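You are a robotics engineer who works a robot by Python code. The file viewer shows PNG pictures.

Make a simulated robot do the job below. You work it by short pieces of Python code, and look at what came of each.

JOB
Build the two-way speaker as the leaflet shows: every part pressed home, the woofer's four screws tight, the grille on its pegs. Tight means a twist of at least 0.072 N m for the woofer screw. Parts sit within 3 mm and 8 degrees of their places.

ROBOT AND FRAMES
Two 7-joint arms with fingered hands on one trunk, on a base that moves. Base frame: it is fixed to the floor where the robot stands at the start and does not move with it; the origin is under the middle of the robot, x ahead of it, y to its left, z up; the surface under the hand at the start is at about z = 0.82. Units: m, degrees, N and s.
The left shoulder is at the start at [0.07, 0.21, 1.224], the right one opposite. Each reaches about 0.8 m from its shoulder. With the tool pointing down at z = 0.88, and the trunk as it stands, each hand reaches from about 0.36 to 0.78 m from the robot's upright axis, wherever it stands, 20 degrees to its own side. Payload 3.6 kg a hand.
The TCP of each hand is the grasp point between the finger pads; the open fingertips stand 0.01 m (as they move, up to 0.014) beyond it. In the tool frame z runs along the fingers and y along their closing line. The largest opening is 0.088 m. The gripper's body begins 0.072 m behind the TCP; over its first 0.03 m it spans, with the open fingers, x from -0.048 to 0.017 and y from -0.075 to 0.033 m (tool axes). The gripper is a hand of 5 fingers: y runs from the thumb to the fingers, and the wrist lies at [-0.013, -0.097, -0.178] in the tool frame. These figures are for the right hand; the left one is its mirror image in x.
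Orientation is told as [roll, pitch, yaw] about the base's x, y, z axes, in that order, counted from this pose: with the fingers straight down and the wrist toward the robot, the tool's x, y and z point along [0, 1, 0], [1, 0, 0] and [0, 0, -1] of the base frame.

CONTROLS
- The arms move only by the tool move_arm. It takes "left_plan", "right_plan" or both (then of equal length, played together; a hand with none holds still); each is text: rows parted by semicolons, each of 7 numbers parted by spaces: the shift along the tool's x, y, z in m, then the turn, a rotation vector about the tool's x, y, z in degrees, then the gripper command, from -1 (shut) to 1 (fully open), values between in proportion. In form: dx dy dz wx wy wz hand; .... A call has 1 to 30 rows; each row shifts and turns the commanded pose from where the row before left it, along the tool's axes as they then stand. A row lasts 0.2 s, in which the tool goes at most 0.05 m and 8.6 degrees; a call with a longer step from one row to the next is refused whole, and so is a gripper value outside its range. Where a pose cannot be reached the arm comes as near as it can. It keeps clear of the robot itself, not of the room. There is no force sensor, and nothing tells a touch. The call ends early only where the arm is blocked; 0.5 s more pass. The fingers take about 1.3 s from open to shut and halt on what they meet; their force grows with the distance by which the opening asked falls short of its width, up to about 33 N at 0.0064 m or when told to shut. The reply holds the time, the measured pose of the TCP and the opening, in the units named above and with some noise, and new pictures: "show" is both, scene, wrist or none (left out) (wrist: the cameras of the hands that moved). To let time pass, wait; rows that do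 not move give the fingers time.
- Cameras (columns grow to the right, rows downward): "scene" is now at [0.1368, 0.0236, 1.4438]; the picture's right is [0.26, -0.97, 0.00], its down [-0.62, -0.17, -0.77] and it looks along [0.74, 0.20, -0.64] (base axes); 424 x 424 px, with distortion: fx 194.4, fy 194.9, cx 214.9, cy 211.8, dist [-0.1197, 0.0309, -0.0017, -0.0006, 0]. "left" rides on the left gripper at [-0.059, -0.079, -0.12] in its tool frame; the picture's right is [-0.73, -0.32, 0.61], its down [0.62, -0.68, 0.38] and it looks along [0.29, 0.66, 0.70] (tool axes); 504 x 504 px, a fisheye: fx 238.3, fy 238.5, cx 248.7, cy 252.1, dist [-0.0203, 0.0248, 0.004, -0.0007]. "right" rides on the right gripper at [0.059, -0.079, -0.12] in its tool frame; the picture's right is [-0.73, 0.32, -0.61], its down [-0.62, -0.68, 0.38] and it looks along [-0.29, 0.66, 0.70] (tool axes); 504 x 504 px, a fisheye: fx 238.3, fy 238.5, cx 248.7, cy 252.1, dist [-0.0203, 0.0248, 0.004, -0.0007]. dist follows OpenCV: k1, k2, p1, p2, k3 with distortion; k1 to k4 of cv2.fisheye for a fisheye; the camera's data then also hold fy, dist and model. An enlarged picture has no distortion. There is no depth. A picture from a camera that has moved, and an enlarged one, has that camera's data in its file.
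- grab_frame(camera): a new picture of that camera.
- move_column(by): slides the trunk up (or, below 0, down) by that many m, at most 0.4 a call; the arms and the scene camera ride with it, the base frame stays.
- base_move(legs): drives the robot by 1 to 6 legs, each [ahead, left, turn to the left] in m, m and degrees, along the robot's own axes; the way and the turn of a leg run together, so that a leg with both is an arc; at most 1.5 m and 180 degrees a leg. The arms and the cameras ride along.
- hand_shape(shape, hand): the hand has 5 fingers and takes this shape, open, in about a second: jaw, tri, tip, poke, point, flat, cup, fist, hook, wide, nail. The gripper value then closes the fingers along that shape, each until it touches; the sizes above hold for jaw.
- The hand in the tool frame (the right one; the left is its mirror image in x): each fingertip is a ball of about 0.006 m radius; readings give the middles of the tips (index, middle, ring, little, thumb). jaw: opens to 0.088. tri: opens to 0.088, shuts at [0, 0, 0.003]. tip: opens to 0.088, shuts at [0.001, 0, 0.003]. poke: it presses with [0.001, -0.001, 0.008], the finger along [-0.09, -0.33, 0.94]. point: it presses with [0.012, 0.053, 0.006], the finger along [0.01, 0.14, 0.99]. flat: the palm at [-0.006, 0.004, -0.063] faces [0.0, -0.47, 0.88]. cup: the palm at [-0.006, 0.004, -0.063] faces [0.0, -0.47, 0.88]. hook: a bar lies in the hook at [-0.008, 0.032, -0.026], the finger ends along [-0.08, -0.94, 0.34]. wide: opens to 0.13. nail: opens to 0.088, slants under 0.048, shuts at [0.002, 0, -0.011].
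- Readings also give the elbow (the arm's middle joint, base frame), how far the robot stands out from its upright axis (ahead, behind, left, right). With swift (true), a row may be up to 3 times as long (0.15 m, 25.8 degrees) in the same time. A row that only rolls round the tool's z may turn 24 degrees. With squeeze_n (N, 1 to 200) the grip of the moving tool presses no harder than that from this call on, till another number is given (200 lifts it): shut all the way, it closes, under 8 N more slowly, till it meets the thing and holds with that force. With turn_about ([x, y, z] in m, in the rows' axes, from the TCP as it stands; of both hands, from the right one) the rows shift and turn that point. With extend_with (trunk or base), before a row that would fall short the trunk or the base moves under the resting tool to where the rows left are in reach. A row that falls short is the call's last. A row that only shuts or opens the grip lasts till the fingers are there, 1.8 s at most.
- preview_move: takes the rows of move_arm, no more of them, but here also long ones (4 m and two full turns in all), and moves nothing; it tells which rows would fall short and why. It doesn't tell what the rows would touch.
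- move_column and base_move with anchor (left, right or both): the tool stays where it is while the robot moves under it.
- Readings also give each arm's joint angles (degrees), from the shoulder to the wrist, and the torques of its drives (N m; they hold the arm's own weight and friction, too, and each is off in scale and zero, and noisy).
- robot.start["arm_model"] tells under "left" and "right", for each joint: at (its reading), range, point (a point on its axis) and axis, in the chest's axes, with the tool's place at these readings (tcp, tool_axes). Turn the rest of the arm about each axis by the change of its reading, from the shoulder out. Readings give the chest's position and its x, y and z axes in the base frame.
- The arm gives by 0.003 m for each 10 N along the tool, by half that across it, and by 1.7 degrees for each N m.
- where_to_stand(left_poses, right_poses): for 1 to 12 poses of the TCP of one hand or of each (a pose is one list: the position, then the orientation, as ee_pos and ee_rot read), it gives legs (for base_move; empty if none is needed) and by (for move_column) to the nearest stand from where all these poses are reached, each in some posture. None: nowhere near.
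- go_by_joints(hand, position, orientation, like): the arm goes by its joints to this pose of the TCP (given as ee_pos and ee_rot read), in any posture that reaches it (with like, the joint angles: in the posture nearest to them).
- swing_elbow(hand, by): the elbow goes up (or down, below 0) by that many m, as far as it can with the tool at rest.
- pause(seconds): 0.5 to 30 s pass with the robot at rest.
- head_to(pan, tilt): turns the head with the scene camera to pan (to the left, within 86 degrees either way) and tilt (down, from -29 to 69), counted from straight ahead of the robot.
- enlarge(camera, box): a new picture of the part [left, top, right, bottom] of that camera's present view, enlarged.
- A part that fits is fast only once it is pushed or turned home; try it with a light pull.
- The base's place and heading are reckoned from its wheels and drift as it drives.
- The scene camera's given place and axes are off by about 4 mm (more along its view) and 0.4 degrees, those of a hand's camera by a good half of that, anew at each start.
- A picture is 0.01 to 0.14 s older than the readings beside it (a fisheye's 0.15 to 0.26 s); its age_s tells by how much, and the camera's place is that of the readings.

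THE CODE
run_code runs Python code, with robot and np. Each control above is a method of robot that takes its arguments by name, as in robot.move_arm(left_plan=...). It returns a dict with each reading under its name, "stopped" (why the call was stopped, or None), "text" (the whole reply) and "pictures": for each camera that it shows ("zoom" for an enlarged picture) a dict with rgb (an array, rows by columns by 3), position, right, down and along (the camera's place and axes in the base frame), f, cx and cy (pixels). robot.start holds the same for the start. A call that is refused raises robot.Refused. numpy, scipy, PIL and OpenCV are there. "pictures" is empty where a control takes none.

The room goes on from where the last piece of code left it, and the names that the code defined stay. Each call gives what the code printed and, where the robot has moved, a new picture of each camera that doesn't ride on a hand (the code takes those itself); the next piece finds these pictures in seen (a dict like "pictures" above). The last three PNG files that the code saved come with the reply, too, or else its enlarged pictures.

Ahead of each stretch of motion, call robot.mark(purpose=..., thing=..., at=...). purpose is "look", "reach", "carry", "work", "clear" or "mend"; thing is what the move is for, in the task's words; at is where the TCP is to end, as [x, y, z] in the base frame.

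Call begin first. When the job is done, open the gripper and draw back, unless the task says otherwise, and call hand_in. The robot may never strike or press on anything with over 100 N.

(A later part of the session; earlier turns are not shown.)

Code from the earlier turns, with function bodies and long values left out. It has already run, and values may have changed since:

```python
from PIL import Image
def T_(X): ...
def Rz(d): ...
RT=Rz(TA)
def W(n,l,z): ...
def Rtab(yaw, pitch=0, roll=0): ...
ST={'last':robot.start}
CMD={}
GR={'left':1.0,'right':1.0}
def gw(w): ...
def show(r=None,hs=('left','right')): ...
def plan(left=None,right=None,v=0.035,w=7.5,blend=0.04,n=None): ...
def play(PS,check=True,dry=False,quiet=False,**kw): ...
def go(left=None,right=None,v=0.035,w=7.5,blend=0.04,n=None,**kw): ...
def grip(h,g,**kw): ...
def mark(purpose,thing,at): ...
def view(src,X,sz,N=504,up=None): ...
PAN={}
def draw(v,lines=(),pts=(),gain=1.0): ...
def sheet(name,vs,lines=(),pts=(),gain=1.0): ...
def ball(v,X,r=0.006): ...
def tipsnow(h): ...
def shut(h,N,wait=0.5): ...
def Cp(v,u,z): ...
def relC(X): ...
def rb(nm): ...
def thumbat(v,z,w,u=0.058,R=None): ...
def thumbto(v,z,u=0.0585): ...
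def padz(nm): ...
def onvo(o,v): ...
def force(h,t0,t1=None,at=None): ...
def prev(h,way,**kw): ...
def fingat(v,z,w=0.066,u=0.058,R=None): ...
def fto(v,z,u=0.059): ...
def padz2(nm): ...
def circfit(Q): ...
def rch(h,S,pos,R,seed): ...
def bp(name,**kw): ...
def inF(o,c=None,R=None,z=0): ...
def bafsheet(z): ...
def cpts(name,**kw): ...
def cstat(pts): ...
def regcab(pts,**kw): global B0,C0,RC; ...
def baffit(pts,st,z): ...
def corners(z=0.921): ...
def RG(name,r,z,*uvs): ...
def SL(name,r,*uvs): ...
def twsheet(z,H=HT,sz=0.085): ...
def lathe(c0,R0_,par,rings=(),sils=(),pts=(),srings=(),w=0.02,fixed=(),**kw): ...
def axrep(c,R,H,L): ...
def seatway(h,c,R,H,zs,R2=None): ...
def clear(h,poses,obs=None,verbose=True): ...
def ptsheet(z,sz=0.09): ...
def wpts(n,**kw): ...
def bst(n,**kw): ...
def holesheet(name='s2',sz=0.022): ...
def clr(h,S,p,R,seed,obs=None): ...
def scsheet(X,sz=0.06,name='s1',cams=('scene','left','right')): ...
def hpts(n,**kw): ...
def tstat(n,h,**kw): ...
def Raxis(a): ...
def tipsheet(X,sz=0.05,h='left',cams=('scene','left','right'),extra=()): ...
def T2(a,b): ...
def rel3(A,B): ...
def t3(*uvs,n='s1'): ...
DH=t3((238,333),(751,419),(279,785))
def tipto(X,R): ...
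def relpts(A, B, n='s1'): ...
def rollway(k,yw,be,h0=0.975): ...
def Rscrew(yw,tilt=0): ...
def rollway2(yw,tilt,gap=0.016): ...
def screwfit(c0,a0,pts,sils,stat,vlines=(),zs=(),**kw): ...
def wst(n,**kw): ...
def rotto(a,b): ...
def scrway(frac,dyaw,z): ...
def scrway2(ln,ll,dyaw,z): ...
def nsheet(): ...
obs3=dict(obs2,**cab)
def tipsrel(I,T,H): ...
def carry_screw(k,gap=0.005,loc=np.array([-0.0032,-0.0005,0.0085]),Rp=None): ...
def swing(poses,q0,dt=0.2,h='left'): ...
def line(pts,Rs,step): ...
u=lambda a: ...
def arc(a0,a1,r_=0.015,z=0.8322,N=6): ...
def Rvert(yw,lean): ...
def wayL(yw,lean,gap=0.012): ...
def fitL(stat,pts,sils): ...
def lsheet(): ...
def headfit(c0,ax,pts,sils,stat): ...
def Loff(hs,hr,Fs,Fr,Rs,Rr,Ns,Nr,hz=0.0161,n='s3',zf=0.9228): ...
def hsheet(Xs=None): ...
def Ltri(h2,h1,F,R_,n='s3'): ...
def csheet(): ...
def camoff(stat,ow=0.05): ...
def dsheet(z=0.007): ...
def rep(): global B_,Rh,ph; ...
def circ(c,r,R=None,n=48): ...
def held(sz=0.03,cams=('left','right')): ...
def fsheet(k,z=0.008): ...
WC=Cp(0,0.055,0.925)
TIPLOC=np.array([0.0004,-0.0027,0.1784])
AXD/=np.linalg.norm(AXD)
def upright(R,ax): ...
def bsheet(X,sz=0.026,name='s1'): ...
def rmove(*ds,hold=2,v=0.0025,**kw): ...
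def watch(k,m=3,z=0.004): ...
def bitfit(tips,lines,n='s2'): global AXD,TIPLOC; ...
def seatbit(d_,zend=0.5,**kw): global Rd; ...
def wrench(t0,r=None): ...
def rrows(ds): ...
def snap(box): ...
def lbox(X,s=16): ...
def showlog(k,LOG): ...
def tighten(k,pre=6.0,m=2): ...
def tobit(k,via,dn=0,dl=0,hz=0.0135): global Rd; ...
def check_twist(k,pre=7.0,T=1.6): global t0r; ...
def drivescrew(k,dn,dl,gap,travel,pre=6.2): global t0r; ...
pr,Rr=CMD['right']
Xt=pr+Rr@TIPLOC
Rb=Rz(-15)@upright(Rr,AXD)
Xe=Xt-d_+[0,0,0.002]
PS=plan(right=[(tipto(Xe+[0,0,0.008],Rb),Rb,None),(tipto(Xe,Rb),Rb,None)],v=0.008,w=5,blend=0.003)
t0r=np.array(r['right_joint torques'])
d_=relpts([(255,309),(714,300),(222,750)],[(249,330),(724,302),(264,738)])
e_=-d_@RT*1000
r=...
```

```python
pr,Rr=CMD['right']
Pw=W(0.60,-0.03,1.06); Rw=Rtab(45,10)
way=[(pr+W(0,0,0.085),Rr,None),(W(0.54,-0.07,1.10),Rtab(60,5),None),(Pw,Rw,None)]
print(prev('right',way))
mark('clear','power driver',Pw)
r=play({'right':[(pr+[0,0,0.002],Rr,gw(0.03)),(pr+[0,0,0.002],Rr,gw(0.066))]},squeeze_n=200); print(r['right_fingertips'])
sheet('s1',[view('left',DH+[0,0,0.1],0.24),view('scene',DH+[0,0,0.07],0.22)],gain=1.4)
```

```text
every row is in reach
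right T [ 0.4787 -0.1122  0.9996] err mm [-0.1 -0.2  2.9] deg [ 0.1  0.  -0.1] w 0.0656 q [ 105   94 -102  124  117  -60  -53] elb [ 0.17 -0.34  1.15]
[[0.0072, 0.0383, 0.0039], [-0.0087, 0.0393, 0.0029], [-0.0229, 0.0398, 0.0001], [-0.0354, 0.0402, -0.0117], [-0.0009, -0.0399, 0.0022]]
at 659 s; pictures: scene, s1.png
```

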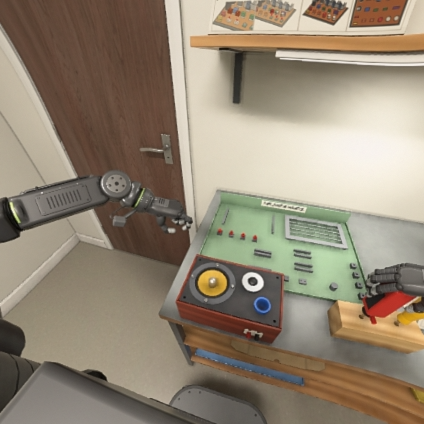

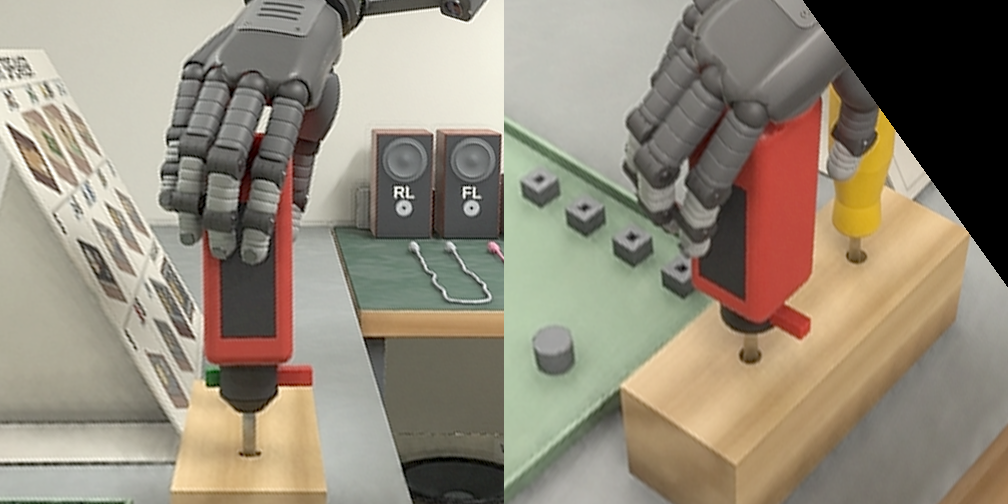

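```python
r=go(right=way,blend=0.025)
PG=[W(0.735,l_,0.843) for l_ in (0.33,0.28,0.23,0.18)]
sheet('s1',[view('left',PG[0],0.05),view('scene',PG[0],0.05),view('right',PG[3],0.05),view('scene',W(0.735,0.255,0.84),0.22)],gain=1.4)
GC=W(0.84,-0.045,0.835)
sheet('s2',[view('right',GC,0.34),view('scene',GC,0.34),view('left',GC,0.3),view('right',WC+W(0,-0.055,0),0.32)],gain=1.3)
```

```text
right T [ 0.5995 -0.0319  1.0611] err mm [-0.5 -1.9  1.1] deg [ 0.1 -0.   0.1] w 0.0643 q [ 112   70 -105  115  100  -45   -2] elb [ 0.29 -0.31  1.2 ]
at 662 s; pictures: scene, s1.png, s2.png
```

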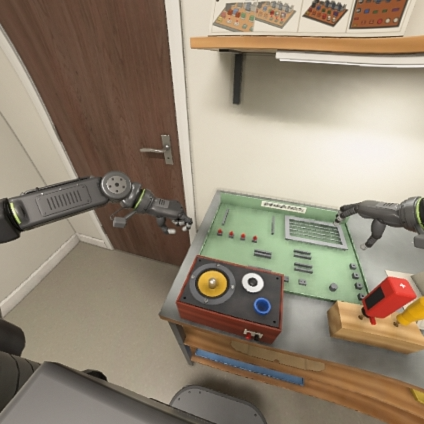

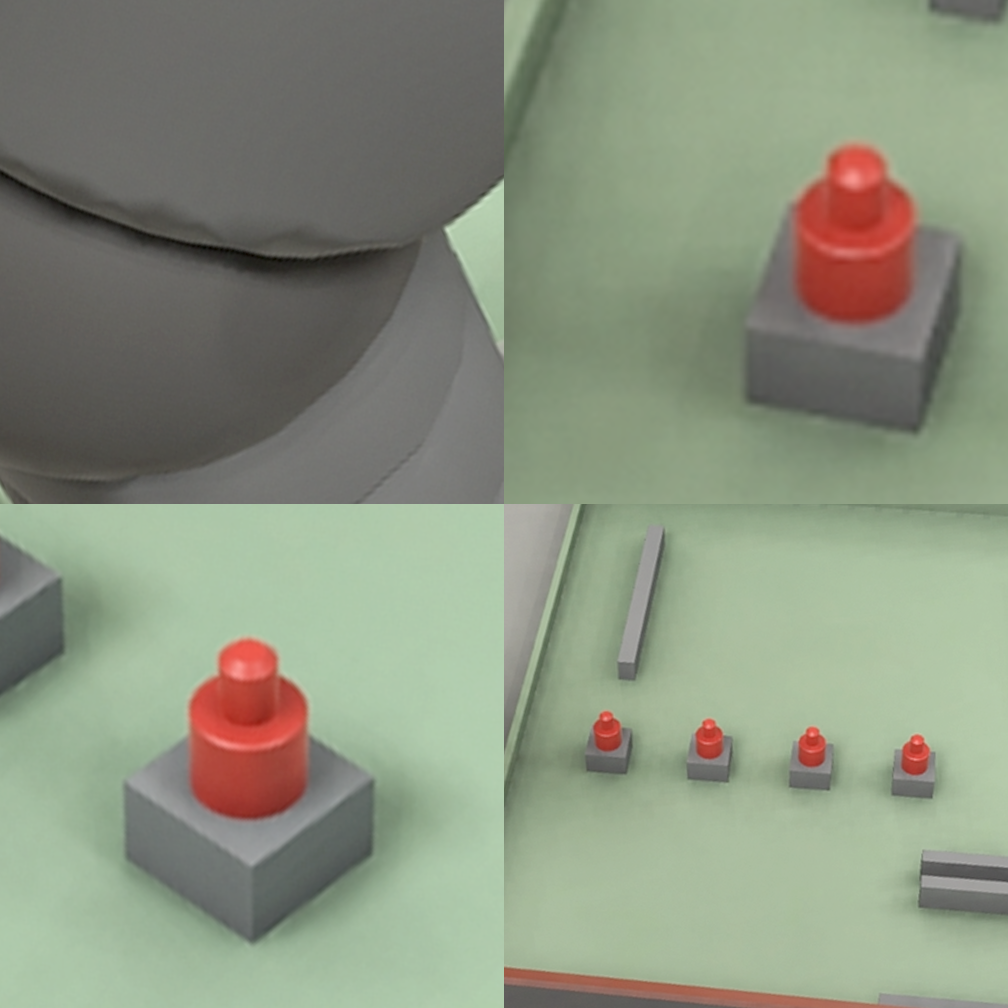

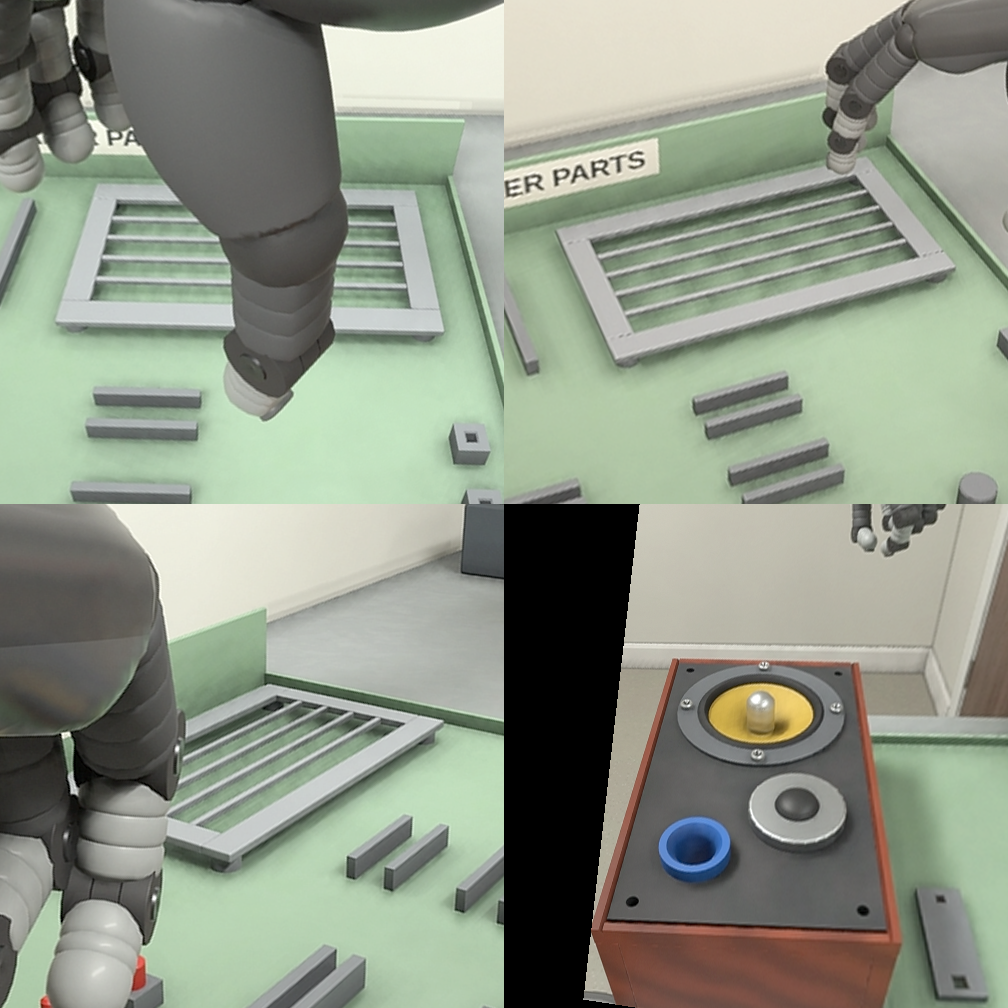

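```python
vs=[view(c__,X_+[0,0,0.003],0.036,252) for c__ in ('scene','right') for X_ in PG]
HOL={'FL':Cp(.058,.108,.919),'NL':Cp(-.058,.108,.919),'FR':Cp(.058,-.108,.919),'NR':Cp(-.058,-.108,.919)}
vs+=[view(c__,X_,0.024,252) for c__ in ('scene','right','left') for X_ in HOL.values()]
im=Image.new('RGB',(252*4,252*5))
for i,v_ in enumerate(vs): im.paste(draw(v_,[],[],1.4),((i%4)*252,(i//4)*252))
im.save('s3.png'); PAN['s3']=(vs,252,4)
```

```text
at 662 s; pictures: s3.png
```

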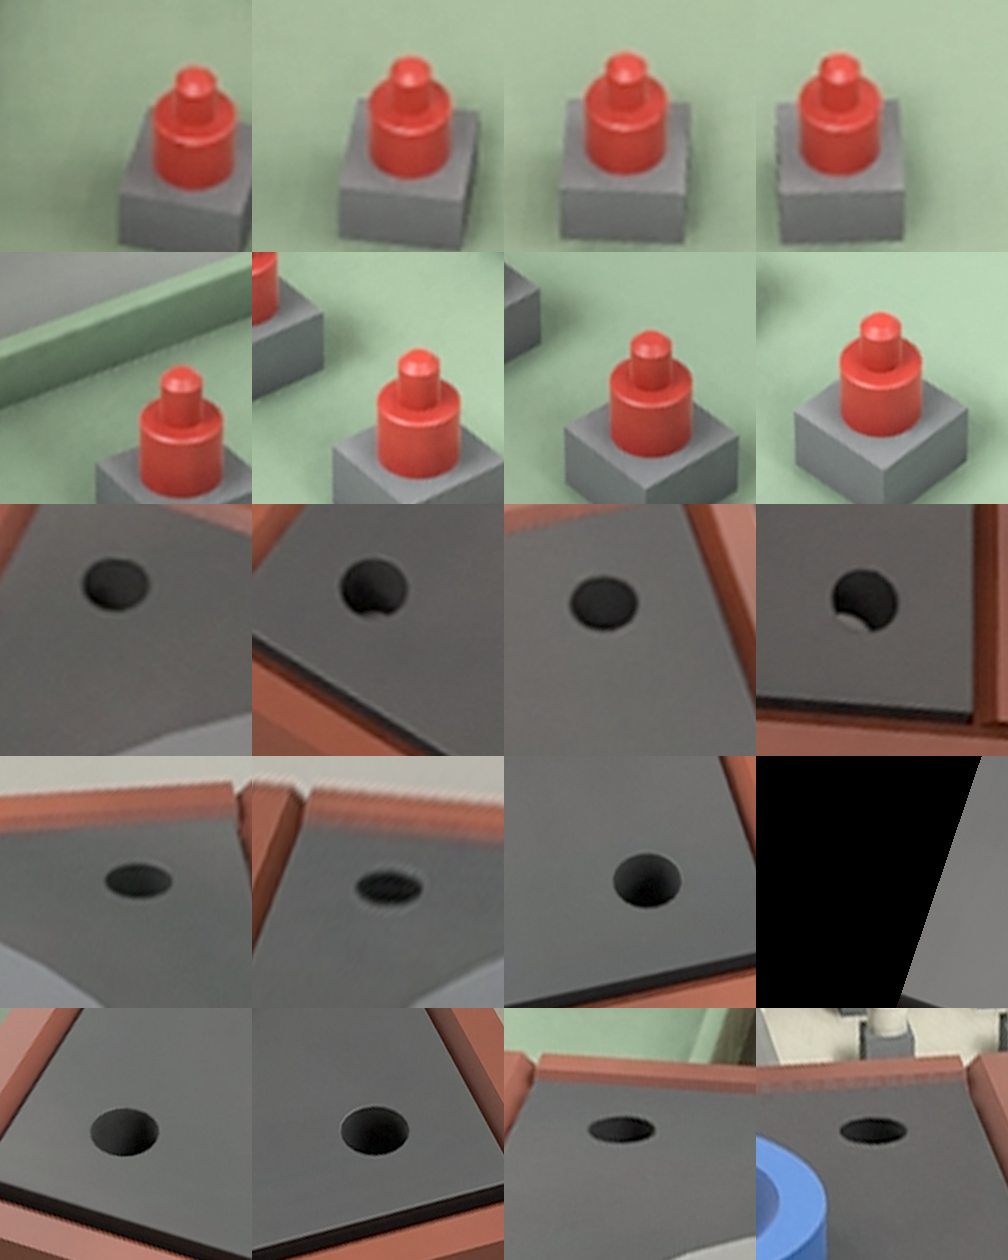

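```python
PGs=[t3(a,b,n='s3') for a,b in zip([(195,116),(410,106),(626,103),(840,103)],[(181,413),(419,398),(651,381),(881,360)])]
HLm=[t3(*u_,n='s3') for u_ in ([(116,584),(138,881),(124,1132)],[(374,587),(389,887),(375,1131)],[(604,603),(647,880),(621,1129)],[(865,601),(873,1130)])]
print([(relC(X_)).round(1) for X_ in HLm])
Rg=Rtab(-45,0)
for X_ in PGs: print(prev('left',[(X_+[0,0,0.05],Rg,None),(X_-[0,0,0.003],Rg,None)])[:200])
for X_ in HOL.values(): print(prev('left',[(X_+[0,0,0.05],Rg,None),(X_+[0,0,0.006],Rg,None)])[:200])
```

```text
[0.7358 0.3181 0.8441] [0.4 0.4]
[0.7369 0.2735 0.8433] [0.1 0.1]
[0.737  0.2283 0.8432] [0.1 0.1]
[0.7377 0.1833 0.8432] [0.2 0.2]
[0.5337 0.3261 0.9185] [0.5 0.3 0.3]
[0.4175 0.3269 0.9185] [0.5 0.5 0.4]
[0.5326 0.1097 0.9187] [0.1 0.  0.2]
[0.4162 0.1104 0.9187] [0.1 0.1]
[array([ 58.5, 107.7, 918.5]), array([-57.7, 107.7, 918.5]), array([  58.8, -108.7,  918.7]), array([ -57.5, -108.8,  918.7])]
every row is in reach
every row is in reach
every row is in reach
every row is in reach
every row is in reach
left hand would fall short: row 3, 4 (row 3: joint 4 at its end (1 is at the shoulder); short by 0.045 m and 6.0 degrees; the last pose is in reach with the trunk moved by 0.1 m; with extend_with the 
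every row is in reach
every row is in reach
at 662 s; pictures: scene
```

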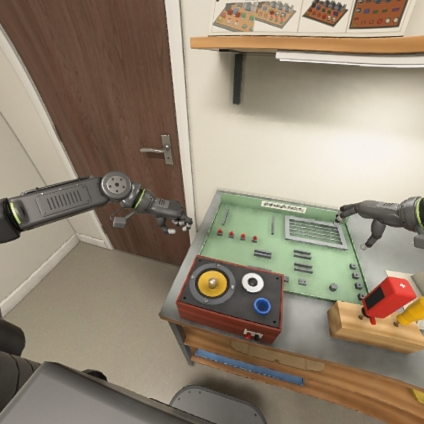

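```python
X_=HOL['NL']
for yw in (-60,-75,-90,-105,-115,-130):
    R_=Rtab(yw,0); print(yw,prev('left',[(W(0.6,0.33,0.97),Rg,None),(X_+[0,0,0.035],R_,None),(X_+[0,0,0.006],R_,None)])[:170])
R_=Rtab(48,0)
for k in ('NL','NR','FR'): print(k,prev('right',[(PGs[3]+[0,0,0.03],R_,None),(PGs[3],R_,None),(W(0.6,0.2,0.97),R_,None),(HOL[k]+[0,0,0.035],R_,None),(HOL[k]+[0,0,0.006],R_,None)])[:170])
```

```text
-60 left hand would fall short: row 4, 5 (row 4: joint 4 at its end (1 is at the shoulder); short by 0.017 m and 1.0 degrees; the last pose is in reach with the trunk moved b
-75 every row is in reach
-90 every row is in reach
-105 every row is in reach
-115 every row is in reach
-130 every row is in reach
NL every row is in reach
NR right hand would fall short: row 9, 10 (row 9: joint 4 at its end (1 is at the shoulder); short by 0.031 m and 0.0 degrees; the last pose is in reach with the trunk moved
FR every row is in reach
at 662 s; pictures: scene
```

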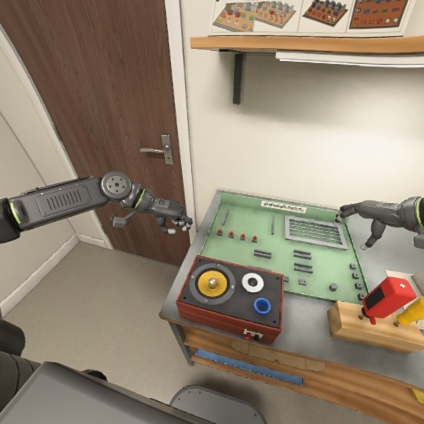

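```python
mark('reach','red peg',PGs[0]-[0,0,0.003])
r=robot.hand_shape(shape='tri',hand='left'); ST['last']=r; GR['left']=1.0
Pg=PGs[0]+[0,0,0.018]
PS=plan(left=[(W(0.70,0.33,0.93),Rg,gw(0.026)),(Pg,Rg,gw(0.024))],blend=0.04); PS['left']+=[PS['left'][-1]]
r=play(PS,squeeze_n=200); print(r['left_fingertips'])
def tsheet(X,sz=0.06,h='left',cams=('scene','left','right')):
    tp=tipsnow(h)[[0,1,4]]; vs=[view(c__,X,sz) for c__ in cams]; im=Image.new('RGB',(1008,1008))
    for i,v_ in enumerate(vs): im.paste(draw(v_,[ball(v_,X_) for X_ in tp],[],1.3),((i%2)*504,(i//2)*504))
    im.save('s1.png'); PAN['s1']=(vs,504,2)
tsheet(PGs[0]+[0,0,0.008],0.07)
```

```text
left T [0.7354 0.3173 0.8652] err mm [-0.4 -0.8  3.1] deg [ 0.2 -0.1 -0.1] w 0.02 q [  86   33 -105   69  102  -36  -15] elb [0.43 0.53 1.13]
[[-0.0079, 0.0179, 0.0035], [0.0067, 0.017, 0.0031], [0.0205, -0.0057, -0.0469], [0.0311, -0.0074, -0.0522], [0.0, -0.0161, 0.0028]]
at 665 s; pictures: scene, s1.png
```

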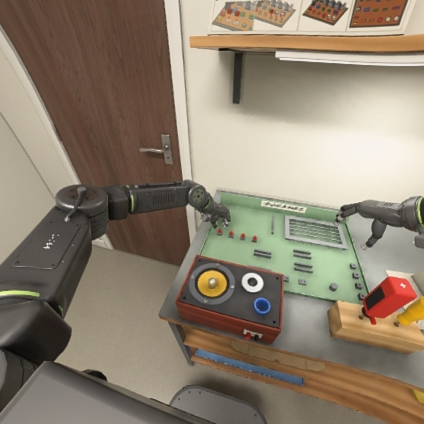

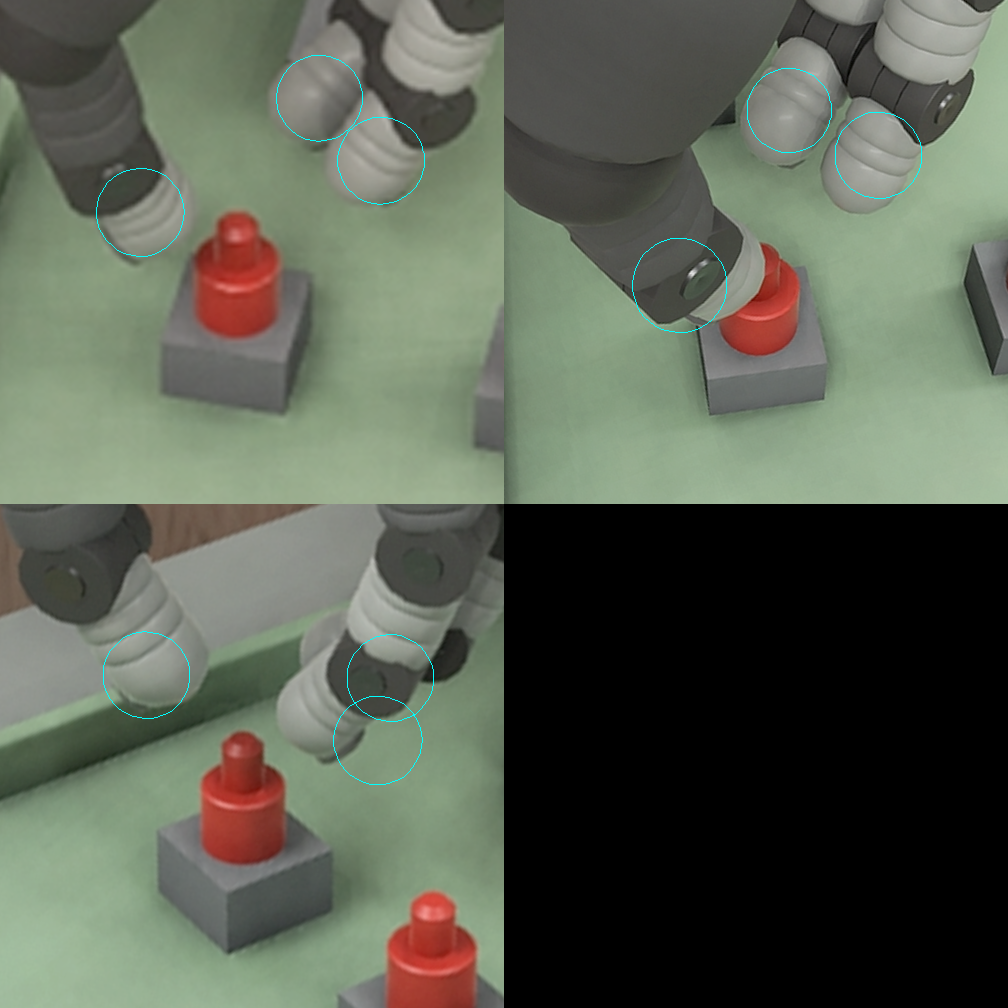

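```python
r=ST['last']=robot.pause(seconds=0.5); print(r['left_width'],r['left_fingertips']); tsheet(PGs[0]+[0,0,0.008],0.07)
```

```text
0.0211 [[-0.0074, 0.0183, 0.003], [0.0064, 0.0184, 0.0039], [0.0205, -0.0057, -0.0469], [0.0311, -0.0074, -0.0522], [-0.0001, -0.0183, 0.0022]]
at 666 s; pictures: scene, s1.png
```

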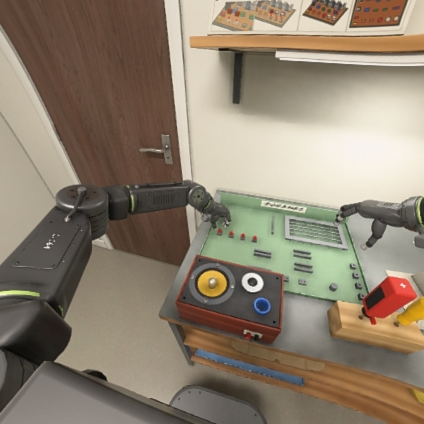

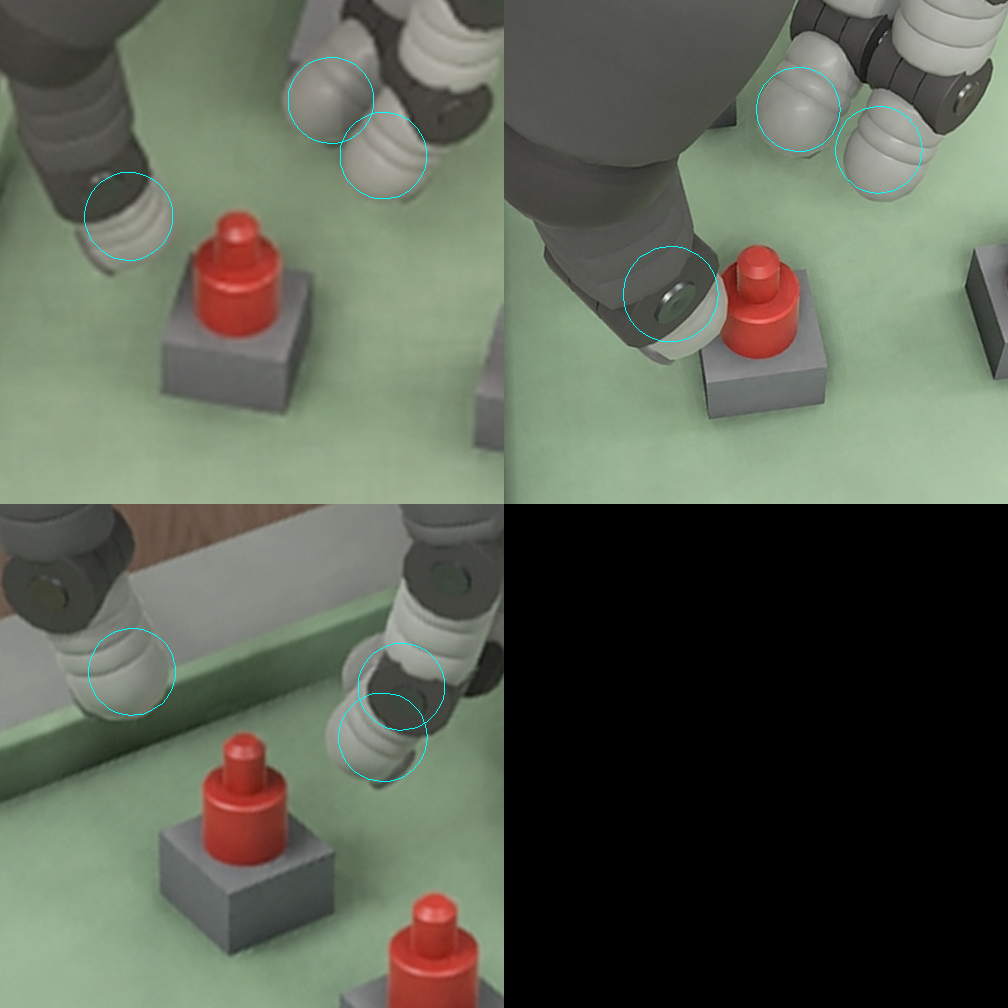

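```python
def trirel(I,M,T,H):
    di,dm,dt=relpts(I,H),relpts(M,H),relpts(T,H); m=((di+dm)/2+dt)/2; print('mid rel shoulder: bench',(m@RT*1000).round(2),'tool',(m@CMD['left'][1]*1000).round(2)); return m
m=trirel([(390,158),(887,158),(370,740)],[(326,100),(800,113),(386,676)],[(126,222),(677,313),(124,672)],[(237,262),(760,289),(245,787)])
relpts([(163,343),(706,375),(160,832)],[(237,262),(760,289),(245,787)])
```

```text
rel (n,l,z) mm [  8.16 -19.09  16.22] res 0.4 ref [0.7338 0.3178 0.8455]
rel (n,l,z) mm [17.77 -8.32 16.58] res 0.1 ref [0.7338 0.3178 0.8455]
rel (n,l,z) mm [-12.33  12.48  16.53] res 0.7 ref [0.7338 0.3178 0.8455]
mid rel shoulder: bench [ 0.32 -0.61 16.47] tool [ -0.21   0.66 -16.47]
rel (n,l,z) mm [-8.08  8.87 -9.73] res 0.4 ref [0.7338 0.3178 0.8455]
at 666 s; pictures: none, as the robot has not moved
```

```python
def pickpeg(m,look=True):
    p,R=CMD['left']; tgt=R@np.array([0,-0.0011,0.0028]); e=tgt-m
    r=play({'left':[(p+e*[f_,f_,g_],R,gw(0.021)) for f_,g_ in ((0.6,0.2),(1,0.55),(1,0.85),(1,1),(1,1))]})
    shut('left',8); return e
e1=pickpeg(m); PGcmd=CMD['left'][0]-PGs[0]; print(PGcmd@RT)
tsheet(PGs[0],0.05)
```

```text
left T [0.7356 0.3195 0.8438] err mm [ 0.9 -0.   1. ] deg [ 0.3 -0.1 -0.1] w 0.0196 q [  83   32 -106   67  103  -34  -17] elb [0.43 0.53 1.12]
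width 0.005 [[-0.0081, 0.0076, 0.003], [0.008, 0.0107, 0.0036], [0.0013, -0.0094, 0.0032]]
[-0.0011  0.0014 -0.0013]
at 669 s; pictures: scene, s1.png
```

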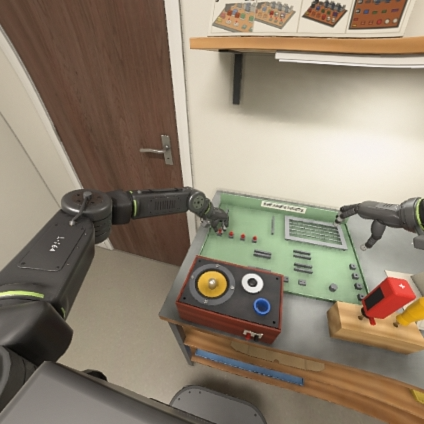

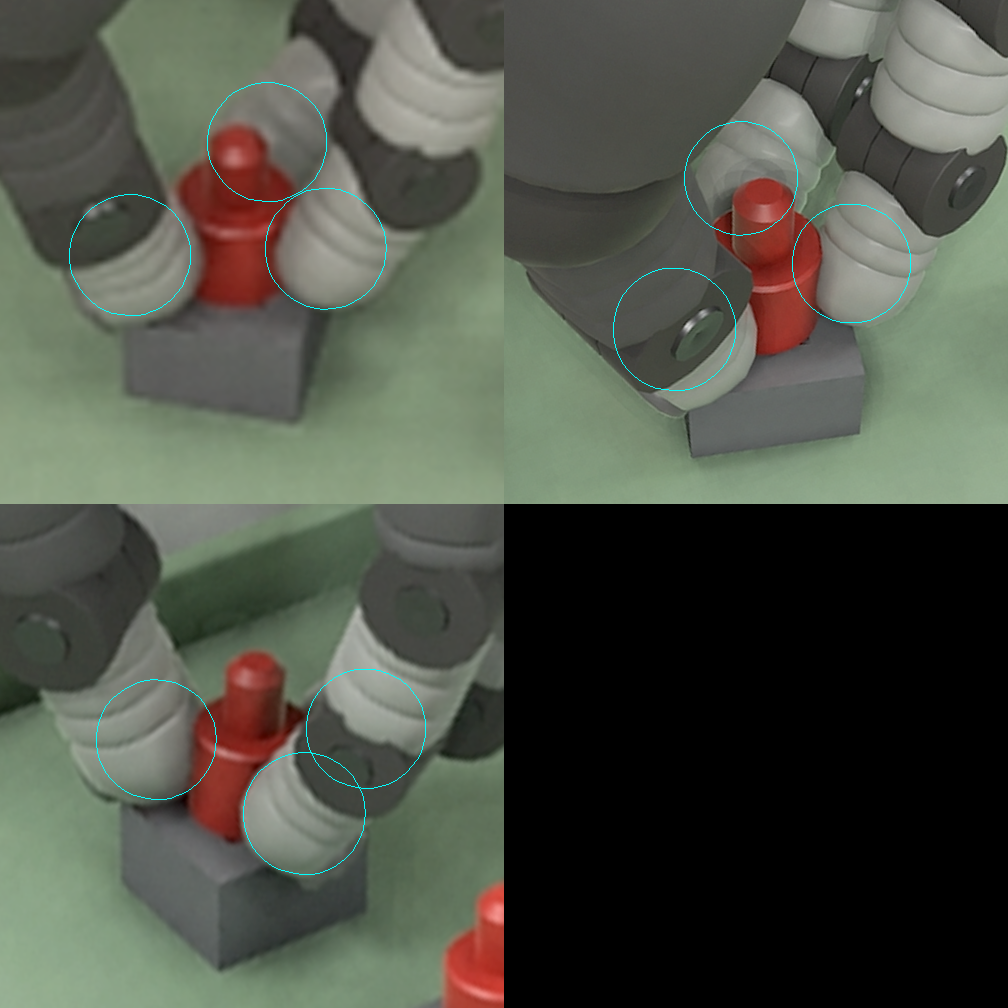

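```python
PEGL=np.array([0,0.0011,0.0175]); HOL=dict(zip(('FL','NL','FR','NR'),HLm))
def carrypeg(k,R2,via,dL=W(0,0.001,0.001)):
    p,R=CMD['left']; Pe=HOL[k]+[0,0,0.004]-R2@PEGL-dL
    way=[(p+[0,0,0.024],R,None)]+via+[(Pe+[0,0,0.01],R2,None),(Pe,R2,None)]
    PS=plan(left=way,v=0.018,w=5,blend=0.012); PS['left']+=[PS['left'][-1]]*2; print(len(PS['left']),clear('left',PS['left'],obs3)[0])
    mark('carry','red peg',Pe-[0,0,0.012]); r=play(PS); print(r['left_fingertips']); psheet(k); return r
def psheet(k,z=0.011,sz=0.045):
    X_=HOL[k]+[0,0,z]; sheet('s1',[view('left',X_,sz),view('right',X_,sz),view('scene',X_+[0,0,0.004],sz),view('right',X_+[0,0,0.01],0.12)],gain=1.6)
r=carrypeg('FL',Rg,[(W(0.60,0.325,0.948),None,None)])
```

```text
18 {'yellow': (np.float64(0.478), 'palm'), 'leaflet': (np.float64(0.586), 'palm'), 'block': (np.float64(0.388), 'palm'), 'cab': (np.float64(0.067), 'palm'), 'plug': (np.float64(0.077), 'palm')}
left T [0.5327 0.3251 0.9407] err mm [-0.2 -0.8  1.7] deg [0.1 0.1 0. ] w 0.005 q [ 104   62 -115  128   69  -42   30] elb [0.32 0.64 1.19]
[[-0.0081, 0.0076, 0.003], [0.0078, 0.0075, 0.0037], [0.0221, -0.0053, -0.0551], [0.0311, -0.0048, -0.059], [0.0005, -0.006, 0.0022]]
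at 673 s; pictures: scene, s1.png
```

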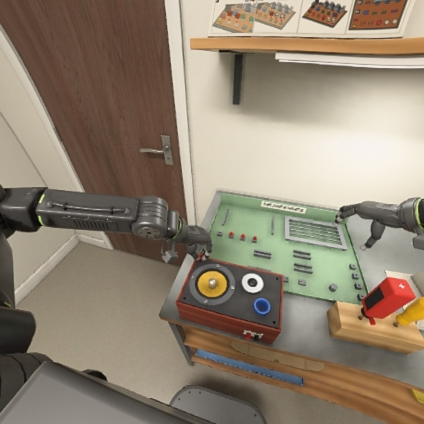

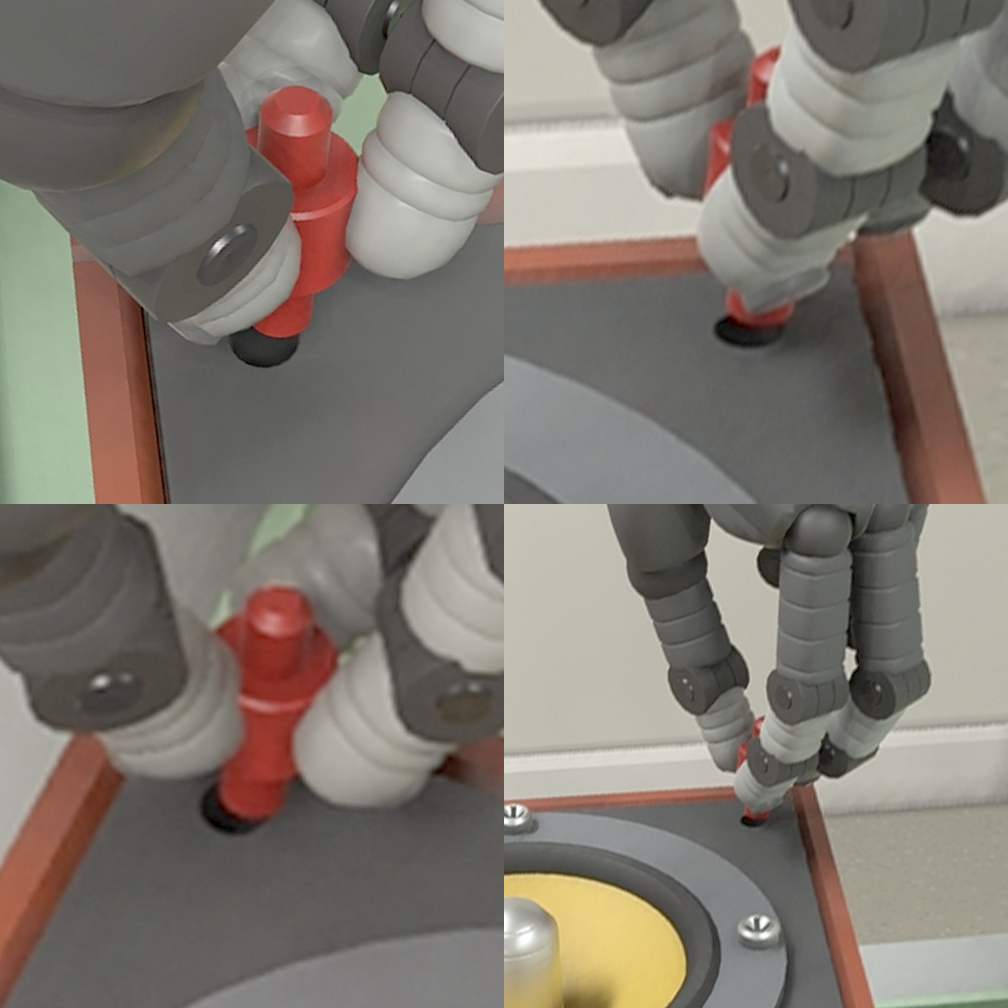

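```python
Hh=[(265,340),(749,331),(236,808)]
d_=relpts([(281,317),(760,315),(247,802)],Hh)
d2=relpts([(296,102),(776,56),(279,601)],Hh); a_=(d2-d_)/np.linalg.norm(d2-d_); print(np.degrees(np.arcsin((a_@RT)[:2])),np.linalg.norm(d2-d_))
```

```text
rel (n,l,z) mm [ 0.44 -1.33  2.23] res 0.7 ref [0.5319 0.3256 0.9201]
rel (n,l,z) mm [ 2.22 -2.91 29.87] res 0.2 ref [0.5319 0.3256 0.9201]
[ 3.6723 -3.2611] 0.027745246920564338
at 673 s; pictures: none, as the robot has not moved
```

```python
def lrows(ds,g=-1,**kw):
    p,R=CMD['left']; return play({'left':[(p+W(*(np.array(d[:3],float)/1000)),R,g if len(d)<4 else d[3]) for d in ds]},check=False,quiet=True,**kw)
t0=np.array(ST['last']['left_joint torques'])
r=lrows([(-0.4,1.4,-0.3),(-0.4,1.5,-0.8),(-0.4,1.5,-2),(-0.5,1.6,-3.5),(-0.6,1.7,-5),(-0.6,1.7,-5)]); show(r,('left',)); print(force('left',t0),r['left_fingertips'])
psheet('FL',0.009)
```

```text
left T [0.5323 0.327  0.9359] err mm [ 0.  -0.6  1.9] deg [0.1 0.1 0. ] w 0.0048 q [ 103   62 -115  128   68  -42   30] elb [0.32 0.65 1.19]
(array([ 1.5, -1.3, -3.9]), array([ 0.32, -0.51, -0.03, -0.2 ,  0.03, -0.04,  0.05])) [[-0.0081, 0.0076, 0.003], [0.0078, 0.0075, 0.0037], [0.0221, -0.0053, -0.0551], [0.0311, -0.0048, -0.059], [0.0005, -0.006, 0.0022]]
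at 674 s; pictures: scene, s1.png
```

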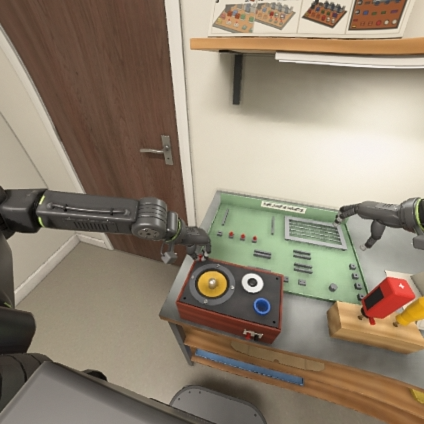

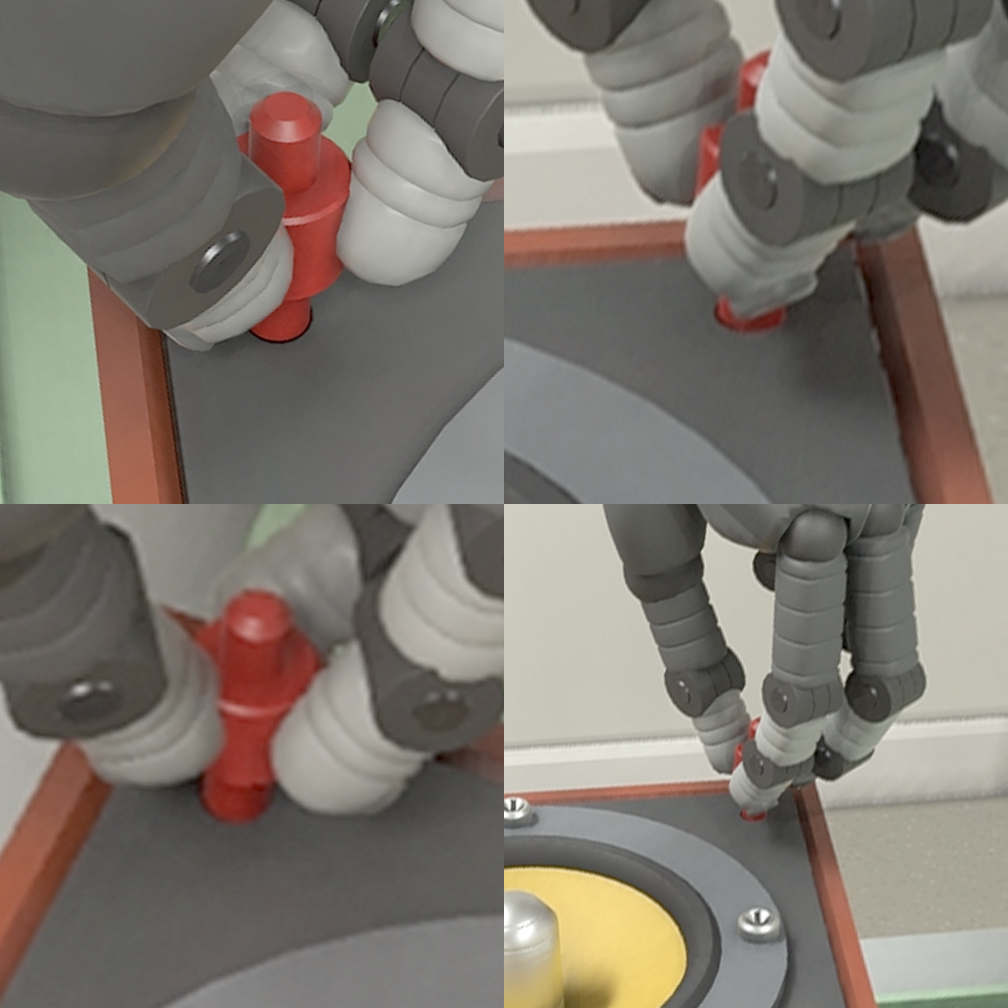

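```python
r=lrows([(-0.3,0.3,-2),(-0.6,0.6,-4),(-0.7,0.7,-6),(-0.7,0.7,-7.5),(-0.7,0.7,-7.5)]); show(r,('left',)); print(force('left',t0),r['left_fingertips'])
psheet('FL',0.007)
```

```text
left T [0.5307 0.3278 0.9301] err mm [-0.9 -0.5  3.6] deg [0. 0. 0.] w 0.0034 q [ 102   62 -115  128   67  -41   30] elb [0.32 0.65 1.19]
(array([  0.7,  -0.8, -10.1]), array([-0.13,  0.11,  0.03,  0.09, -0.04, -0.01,  0.05])) [[-0.0077, 0.0065, 0.0034], [0.0078, 0.0075, 0.0037], [0.0221, -0.0053, -0.0551], [0.0311, -0.0048, -0.059], [0.0003, -0.005, 0.002]]
at 675 s; pictures: scene, s1.png
```

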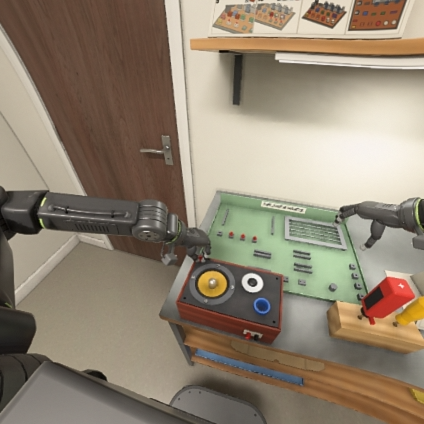

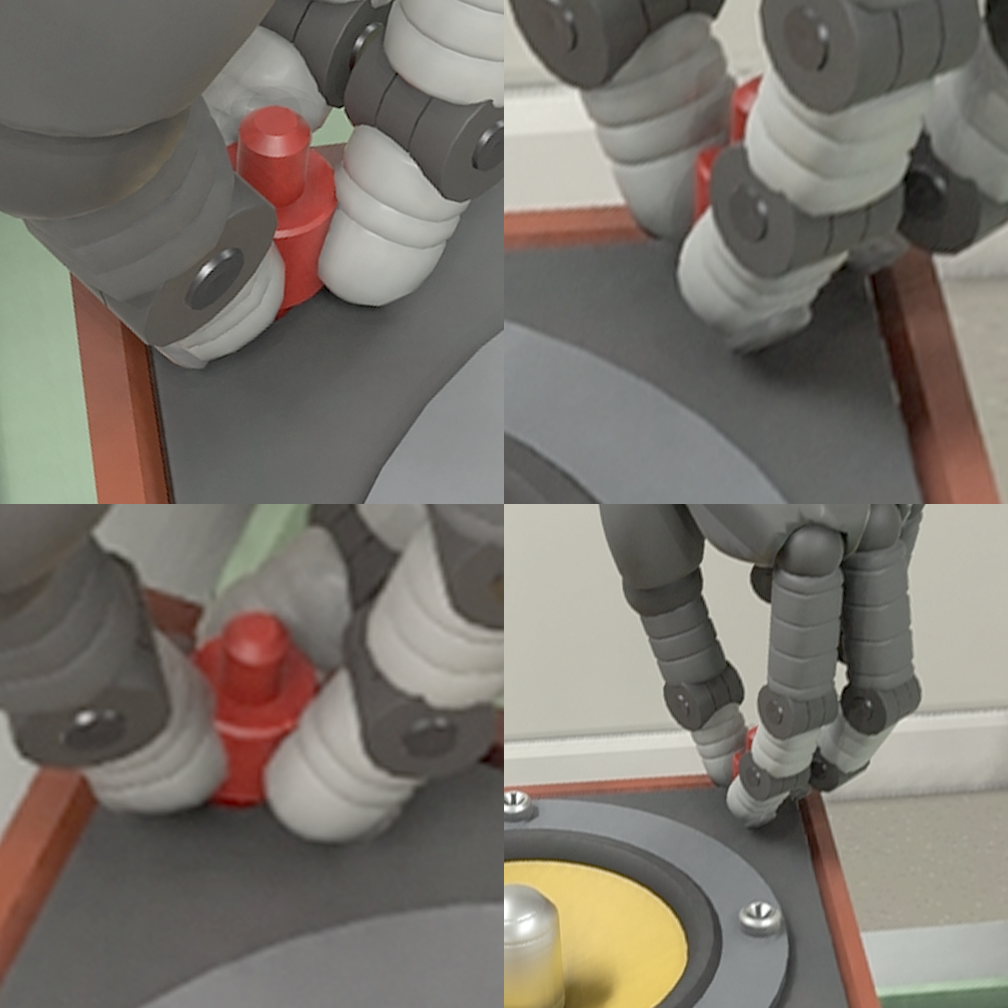

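```python
print(CMD['left'][0], T_(CMD['left'][0]), GR, ST['last']['left_width'], ST['last']['left_fingertips'])
print(PEGL, Rg.round(3))
psheet('FL')
scp=robot.grab_frame(camera='scene')['pictures']['scene']; Image.fromarray(scp['rgb']).resize((848,848)).save('s2.png')
print({k:v for k,v in obs3.items()})
```

```text
[0.427  0.4562 0.9265] [0.5316 0.3283 0.9265] {'left': -1, 'right': np.float64(0.5000000000000002)} 0.0034 [[-0.0077, 0.0065, 0.0034], [0.0078, 0.0075, 0.0037], [0.0221, -0.0053, -0.0551], [0.0311, -0.0048, -0.059], [0.0003, -0.005, 0.002]]
[0.     0.0011 0.0175] [[ 0.497  0.868  0.   ]
 [ 0.868 -0.497  0.   ]
 [ 0.     0.    -1.   ]]
{'yellow': ((0.47, -0.21, 0.88), (0.51, -0.17, 1.012)), 'leaflet': ((0.54, -0.6, 0.82), (0.73, -0.285, 1.09)), 'block': ((0.445, -0.25, 0.82), (0.525, -0.058, 0.886)), 'cab': ((0.398, 0.092, 0.82), (0.551, 0.346, 0.922)), 'plug': ((0.465, 0.263, 0.9), (0.485, 0.284, 0.942))}
at 675 s; pictures: s1.png, s2.png
```

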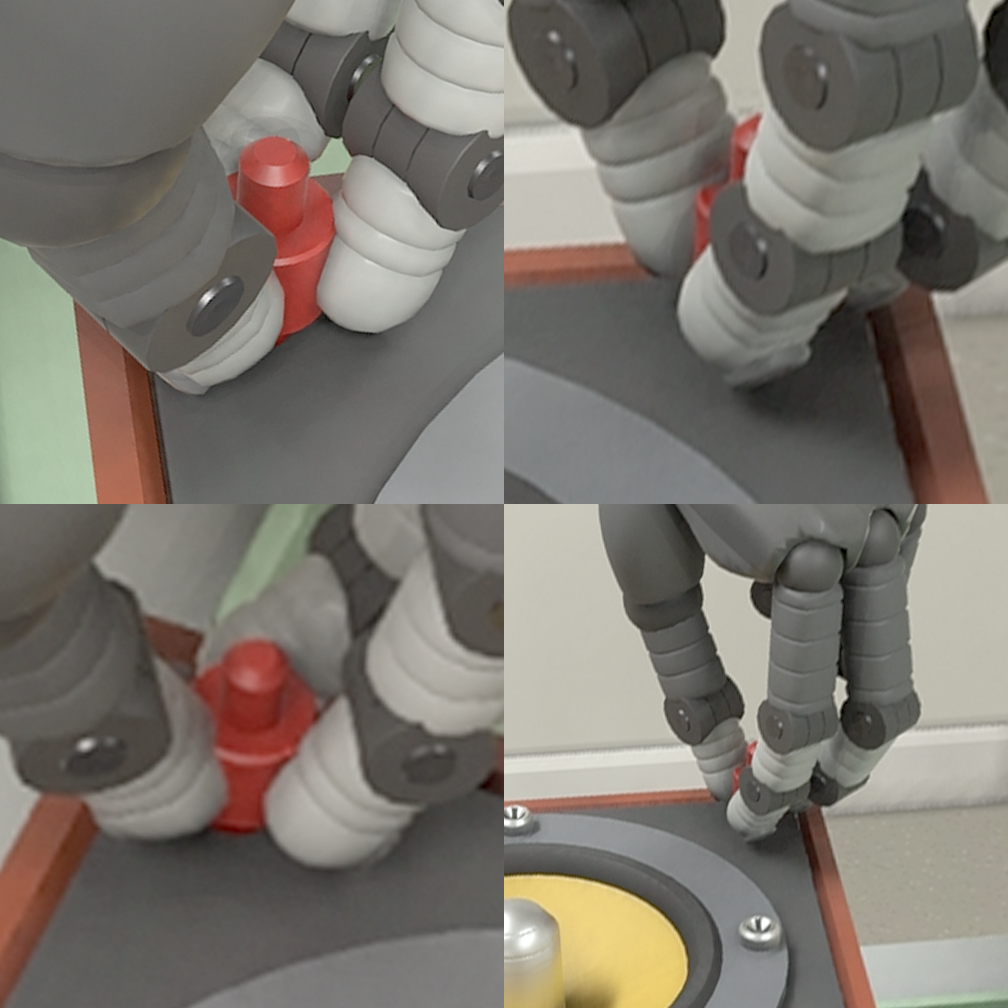

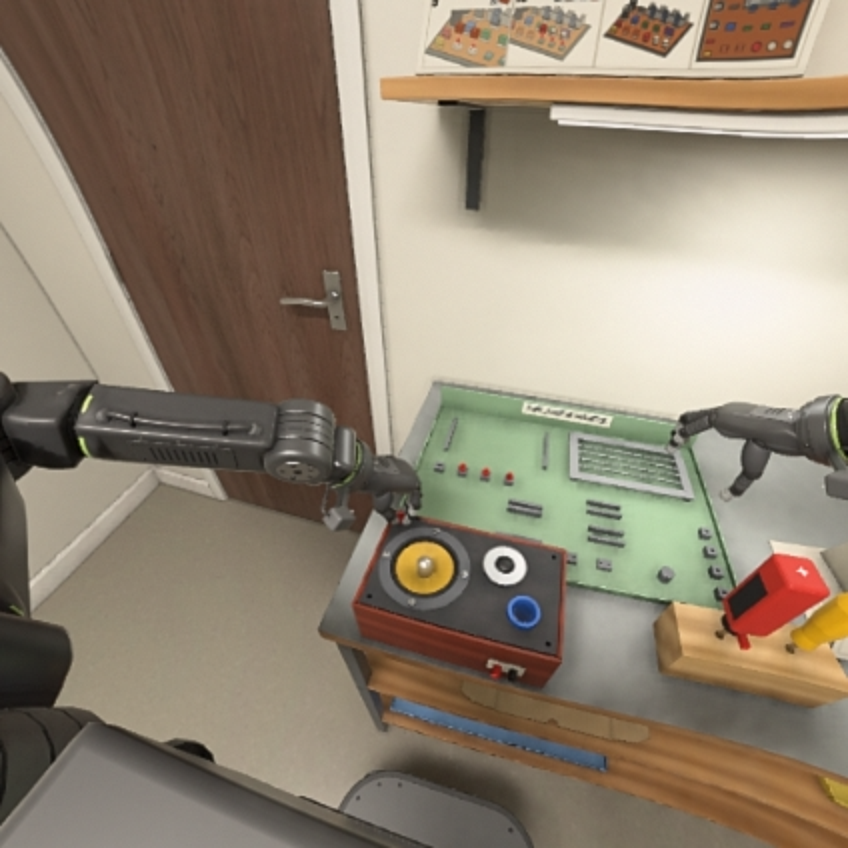

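```python
p,R=CMD['left']
mark('work','red peg',p+[0,0,0.008])
grip('left',gw(0.018),squeeze_n=200,quiet=True)
r=lrows([(0,0,5,gw(0.018)),(0,0,13,gw(0.018)),(0,0,21,gw(0.018)),(0,0,26,gw(0.016)),(0,0,26,gw(0.016))])
shut('left',28)
tq0=np.array(ST['last']['left_joint torques'])
print(ST['last']['left_fingertips'],T_(np.array(ST['last']['left_ee_pos'])))
psheet('FL',z=0.015,sz=0.05)
```

```text
width 0.0 [[-0.0065, -0.0003, 0.002], [0.0087, -0.0001, 0.0023], [0.0007, 0.0021, 0.0003]]
[[-0.0065, -0.0003, 0.002], [0.0087, -0.0001, 0.0023], [0.0215, -0.006, -0.0519], [0.0304, -0.0063, -0.0565], [0.0007, 0.0021, 0.0003]] [0.5316 0.3269 0.9525]
at 680 s; pictures: scene, s1.png
```

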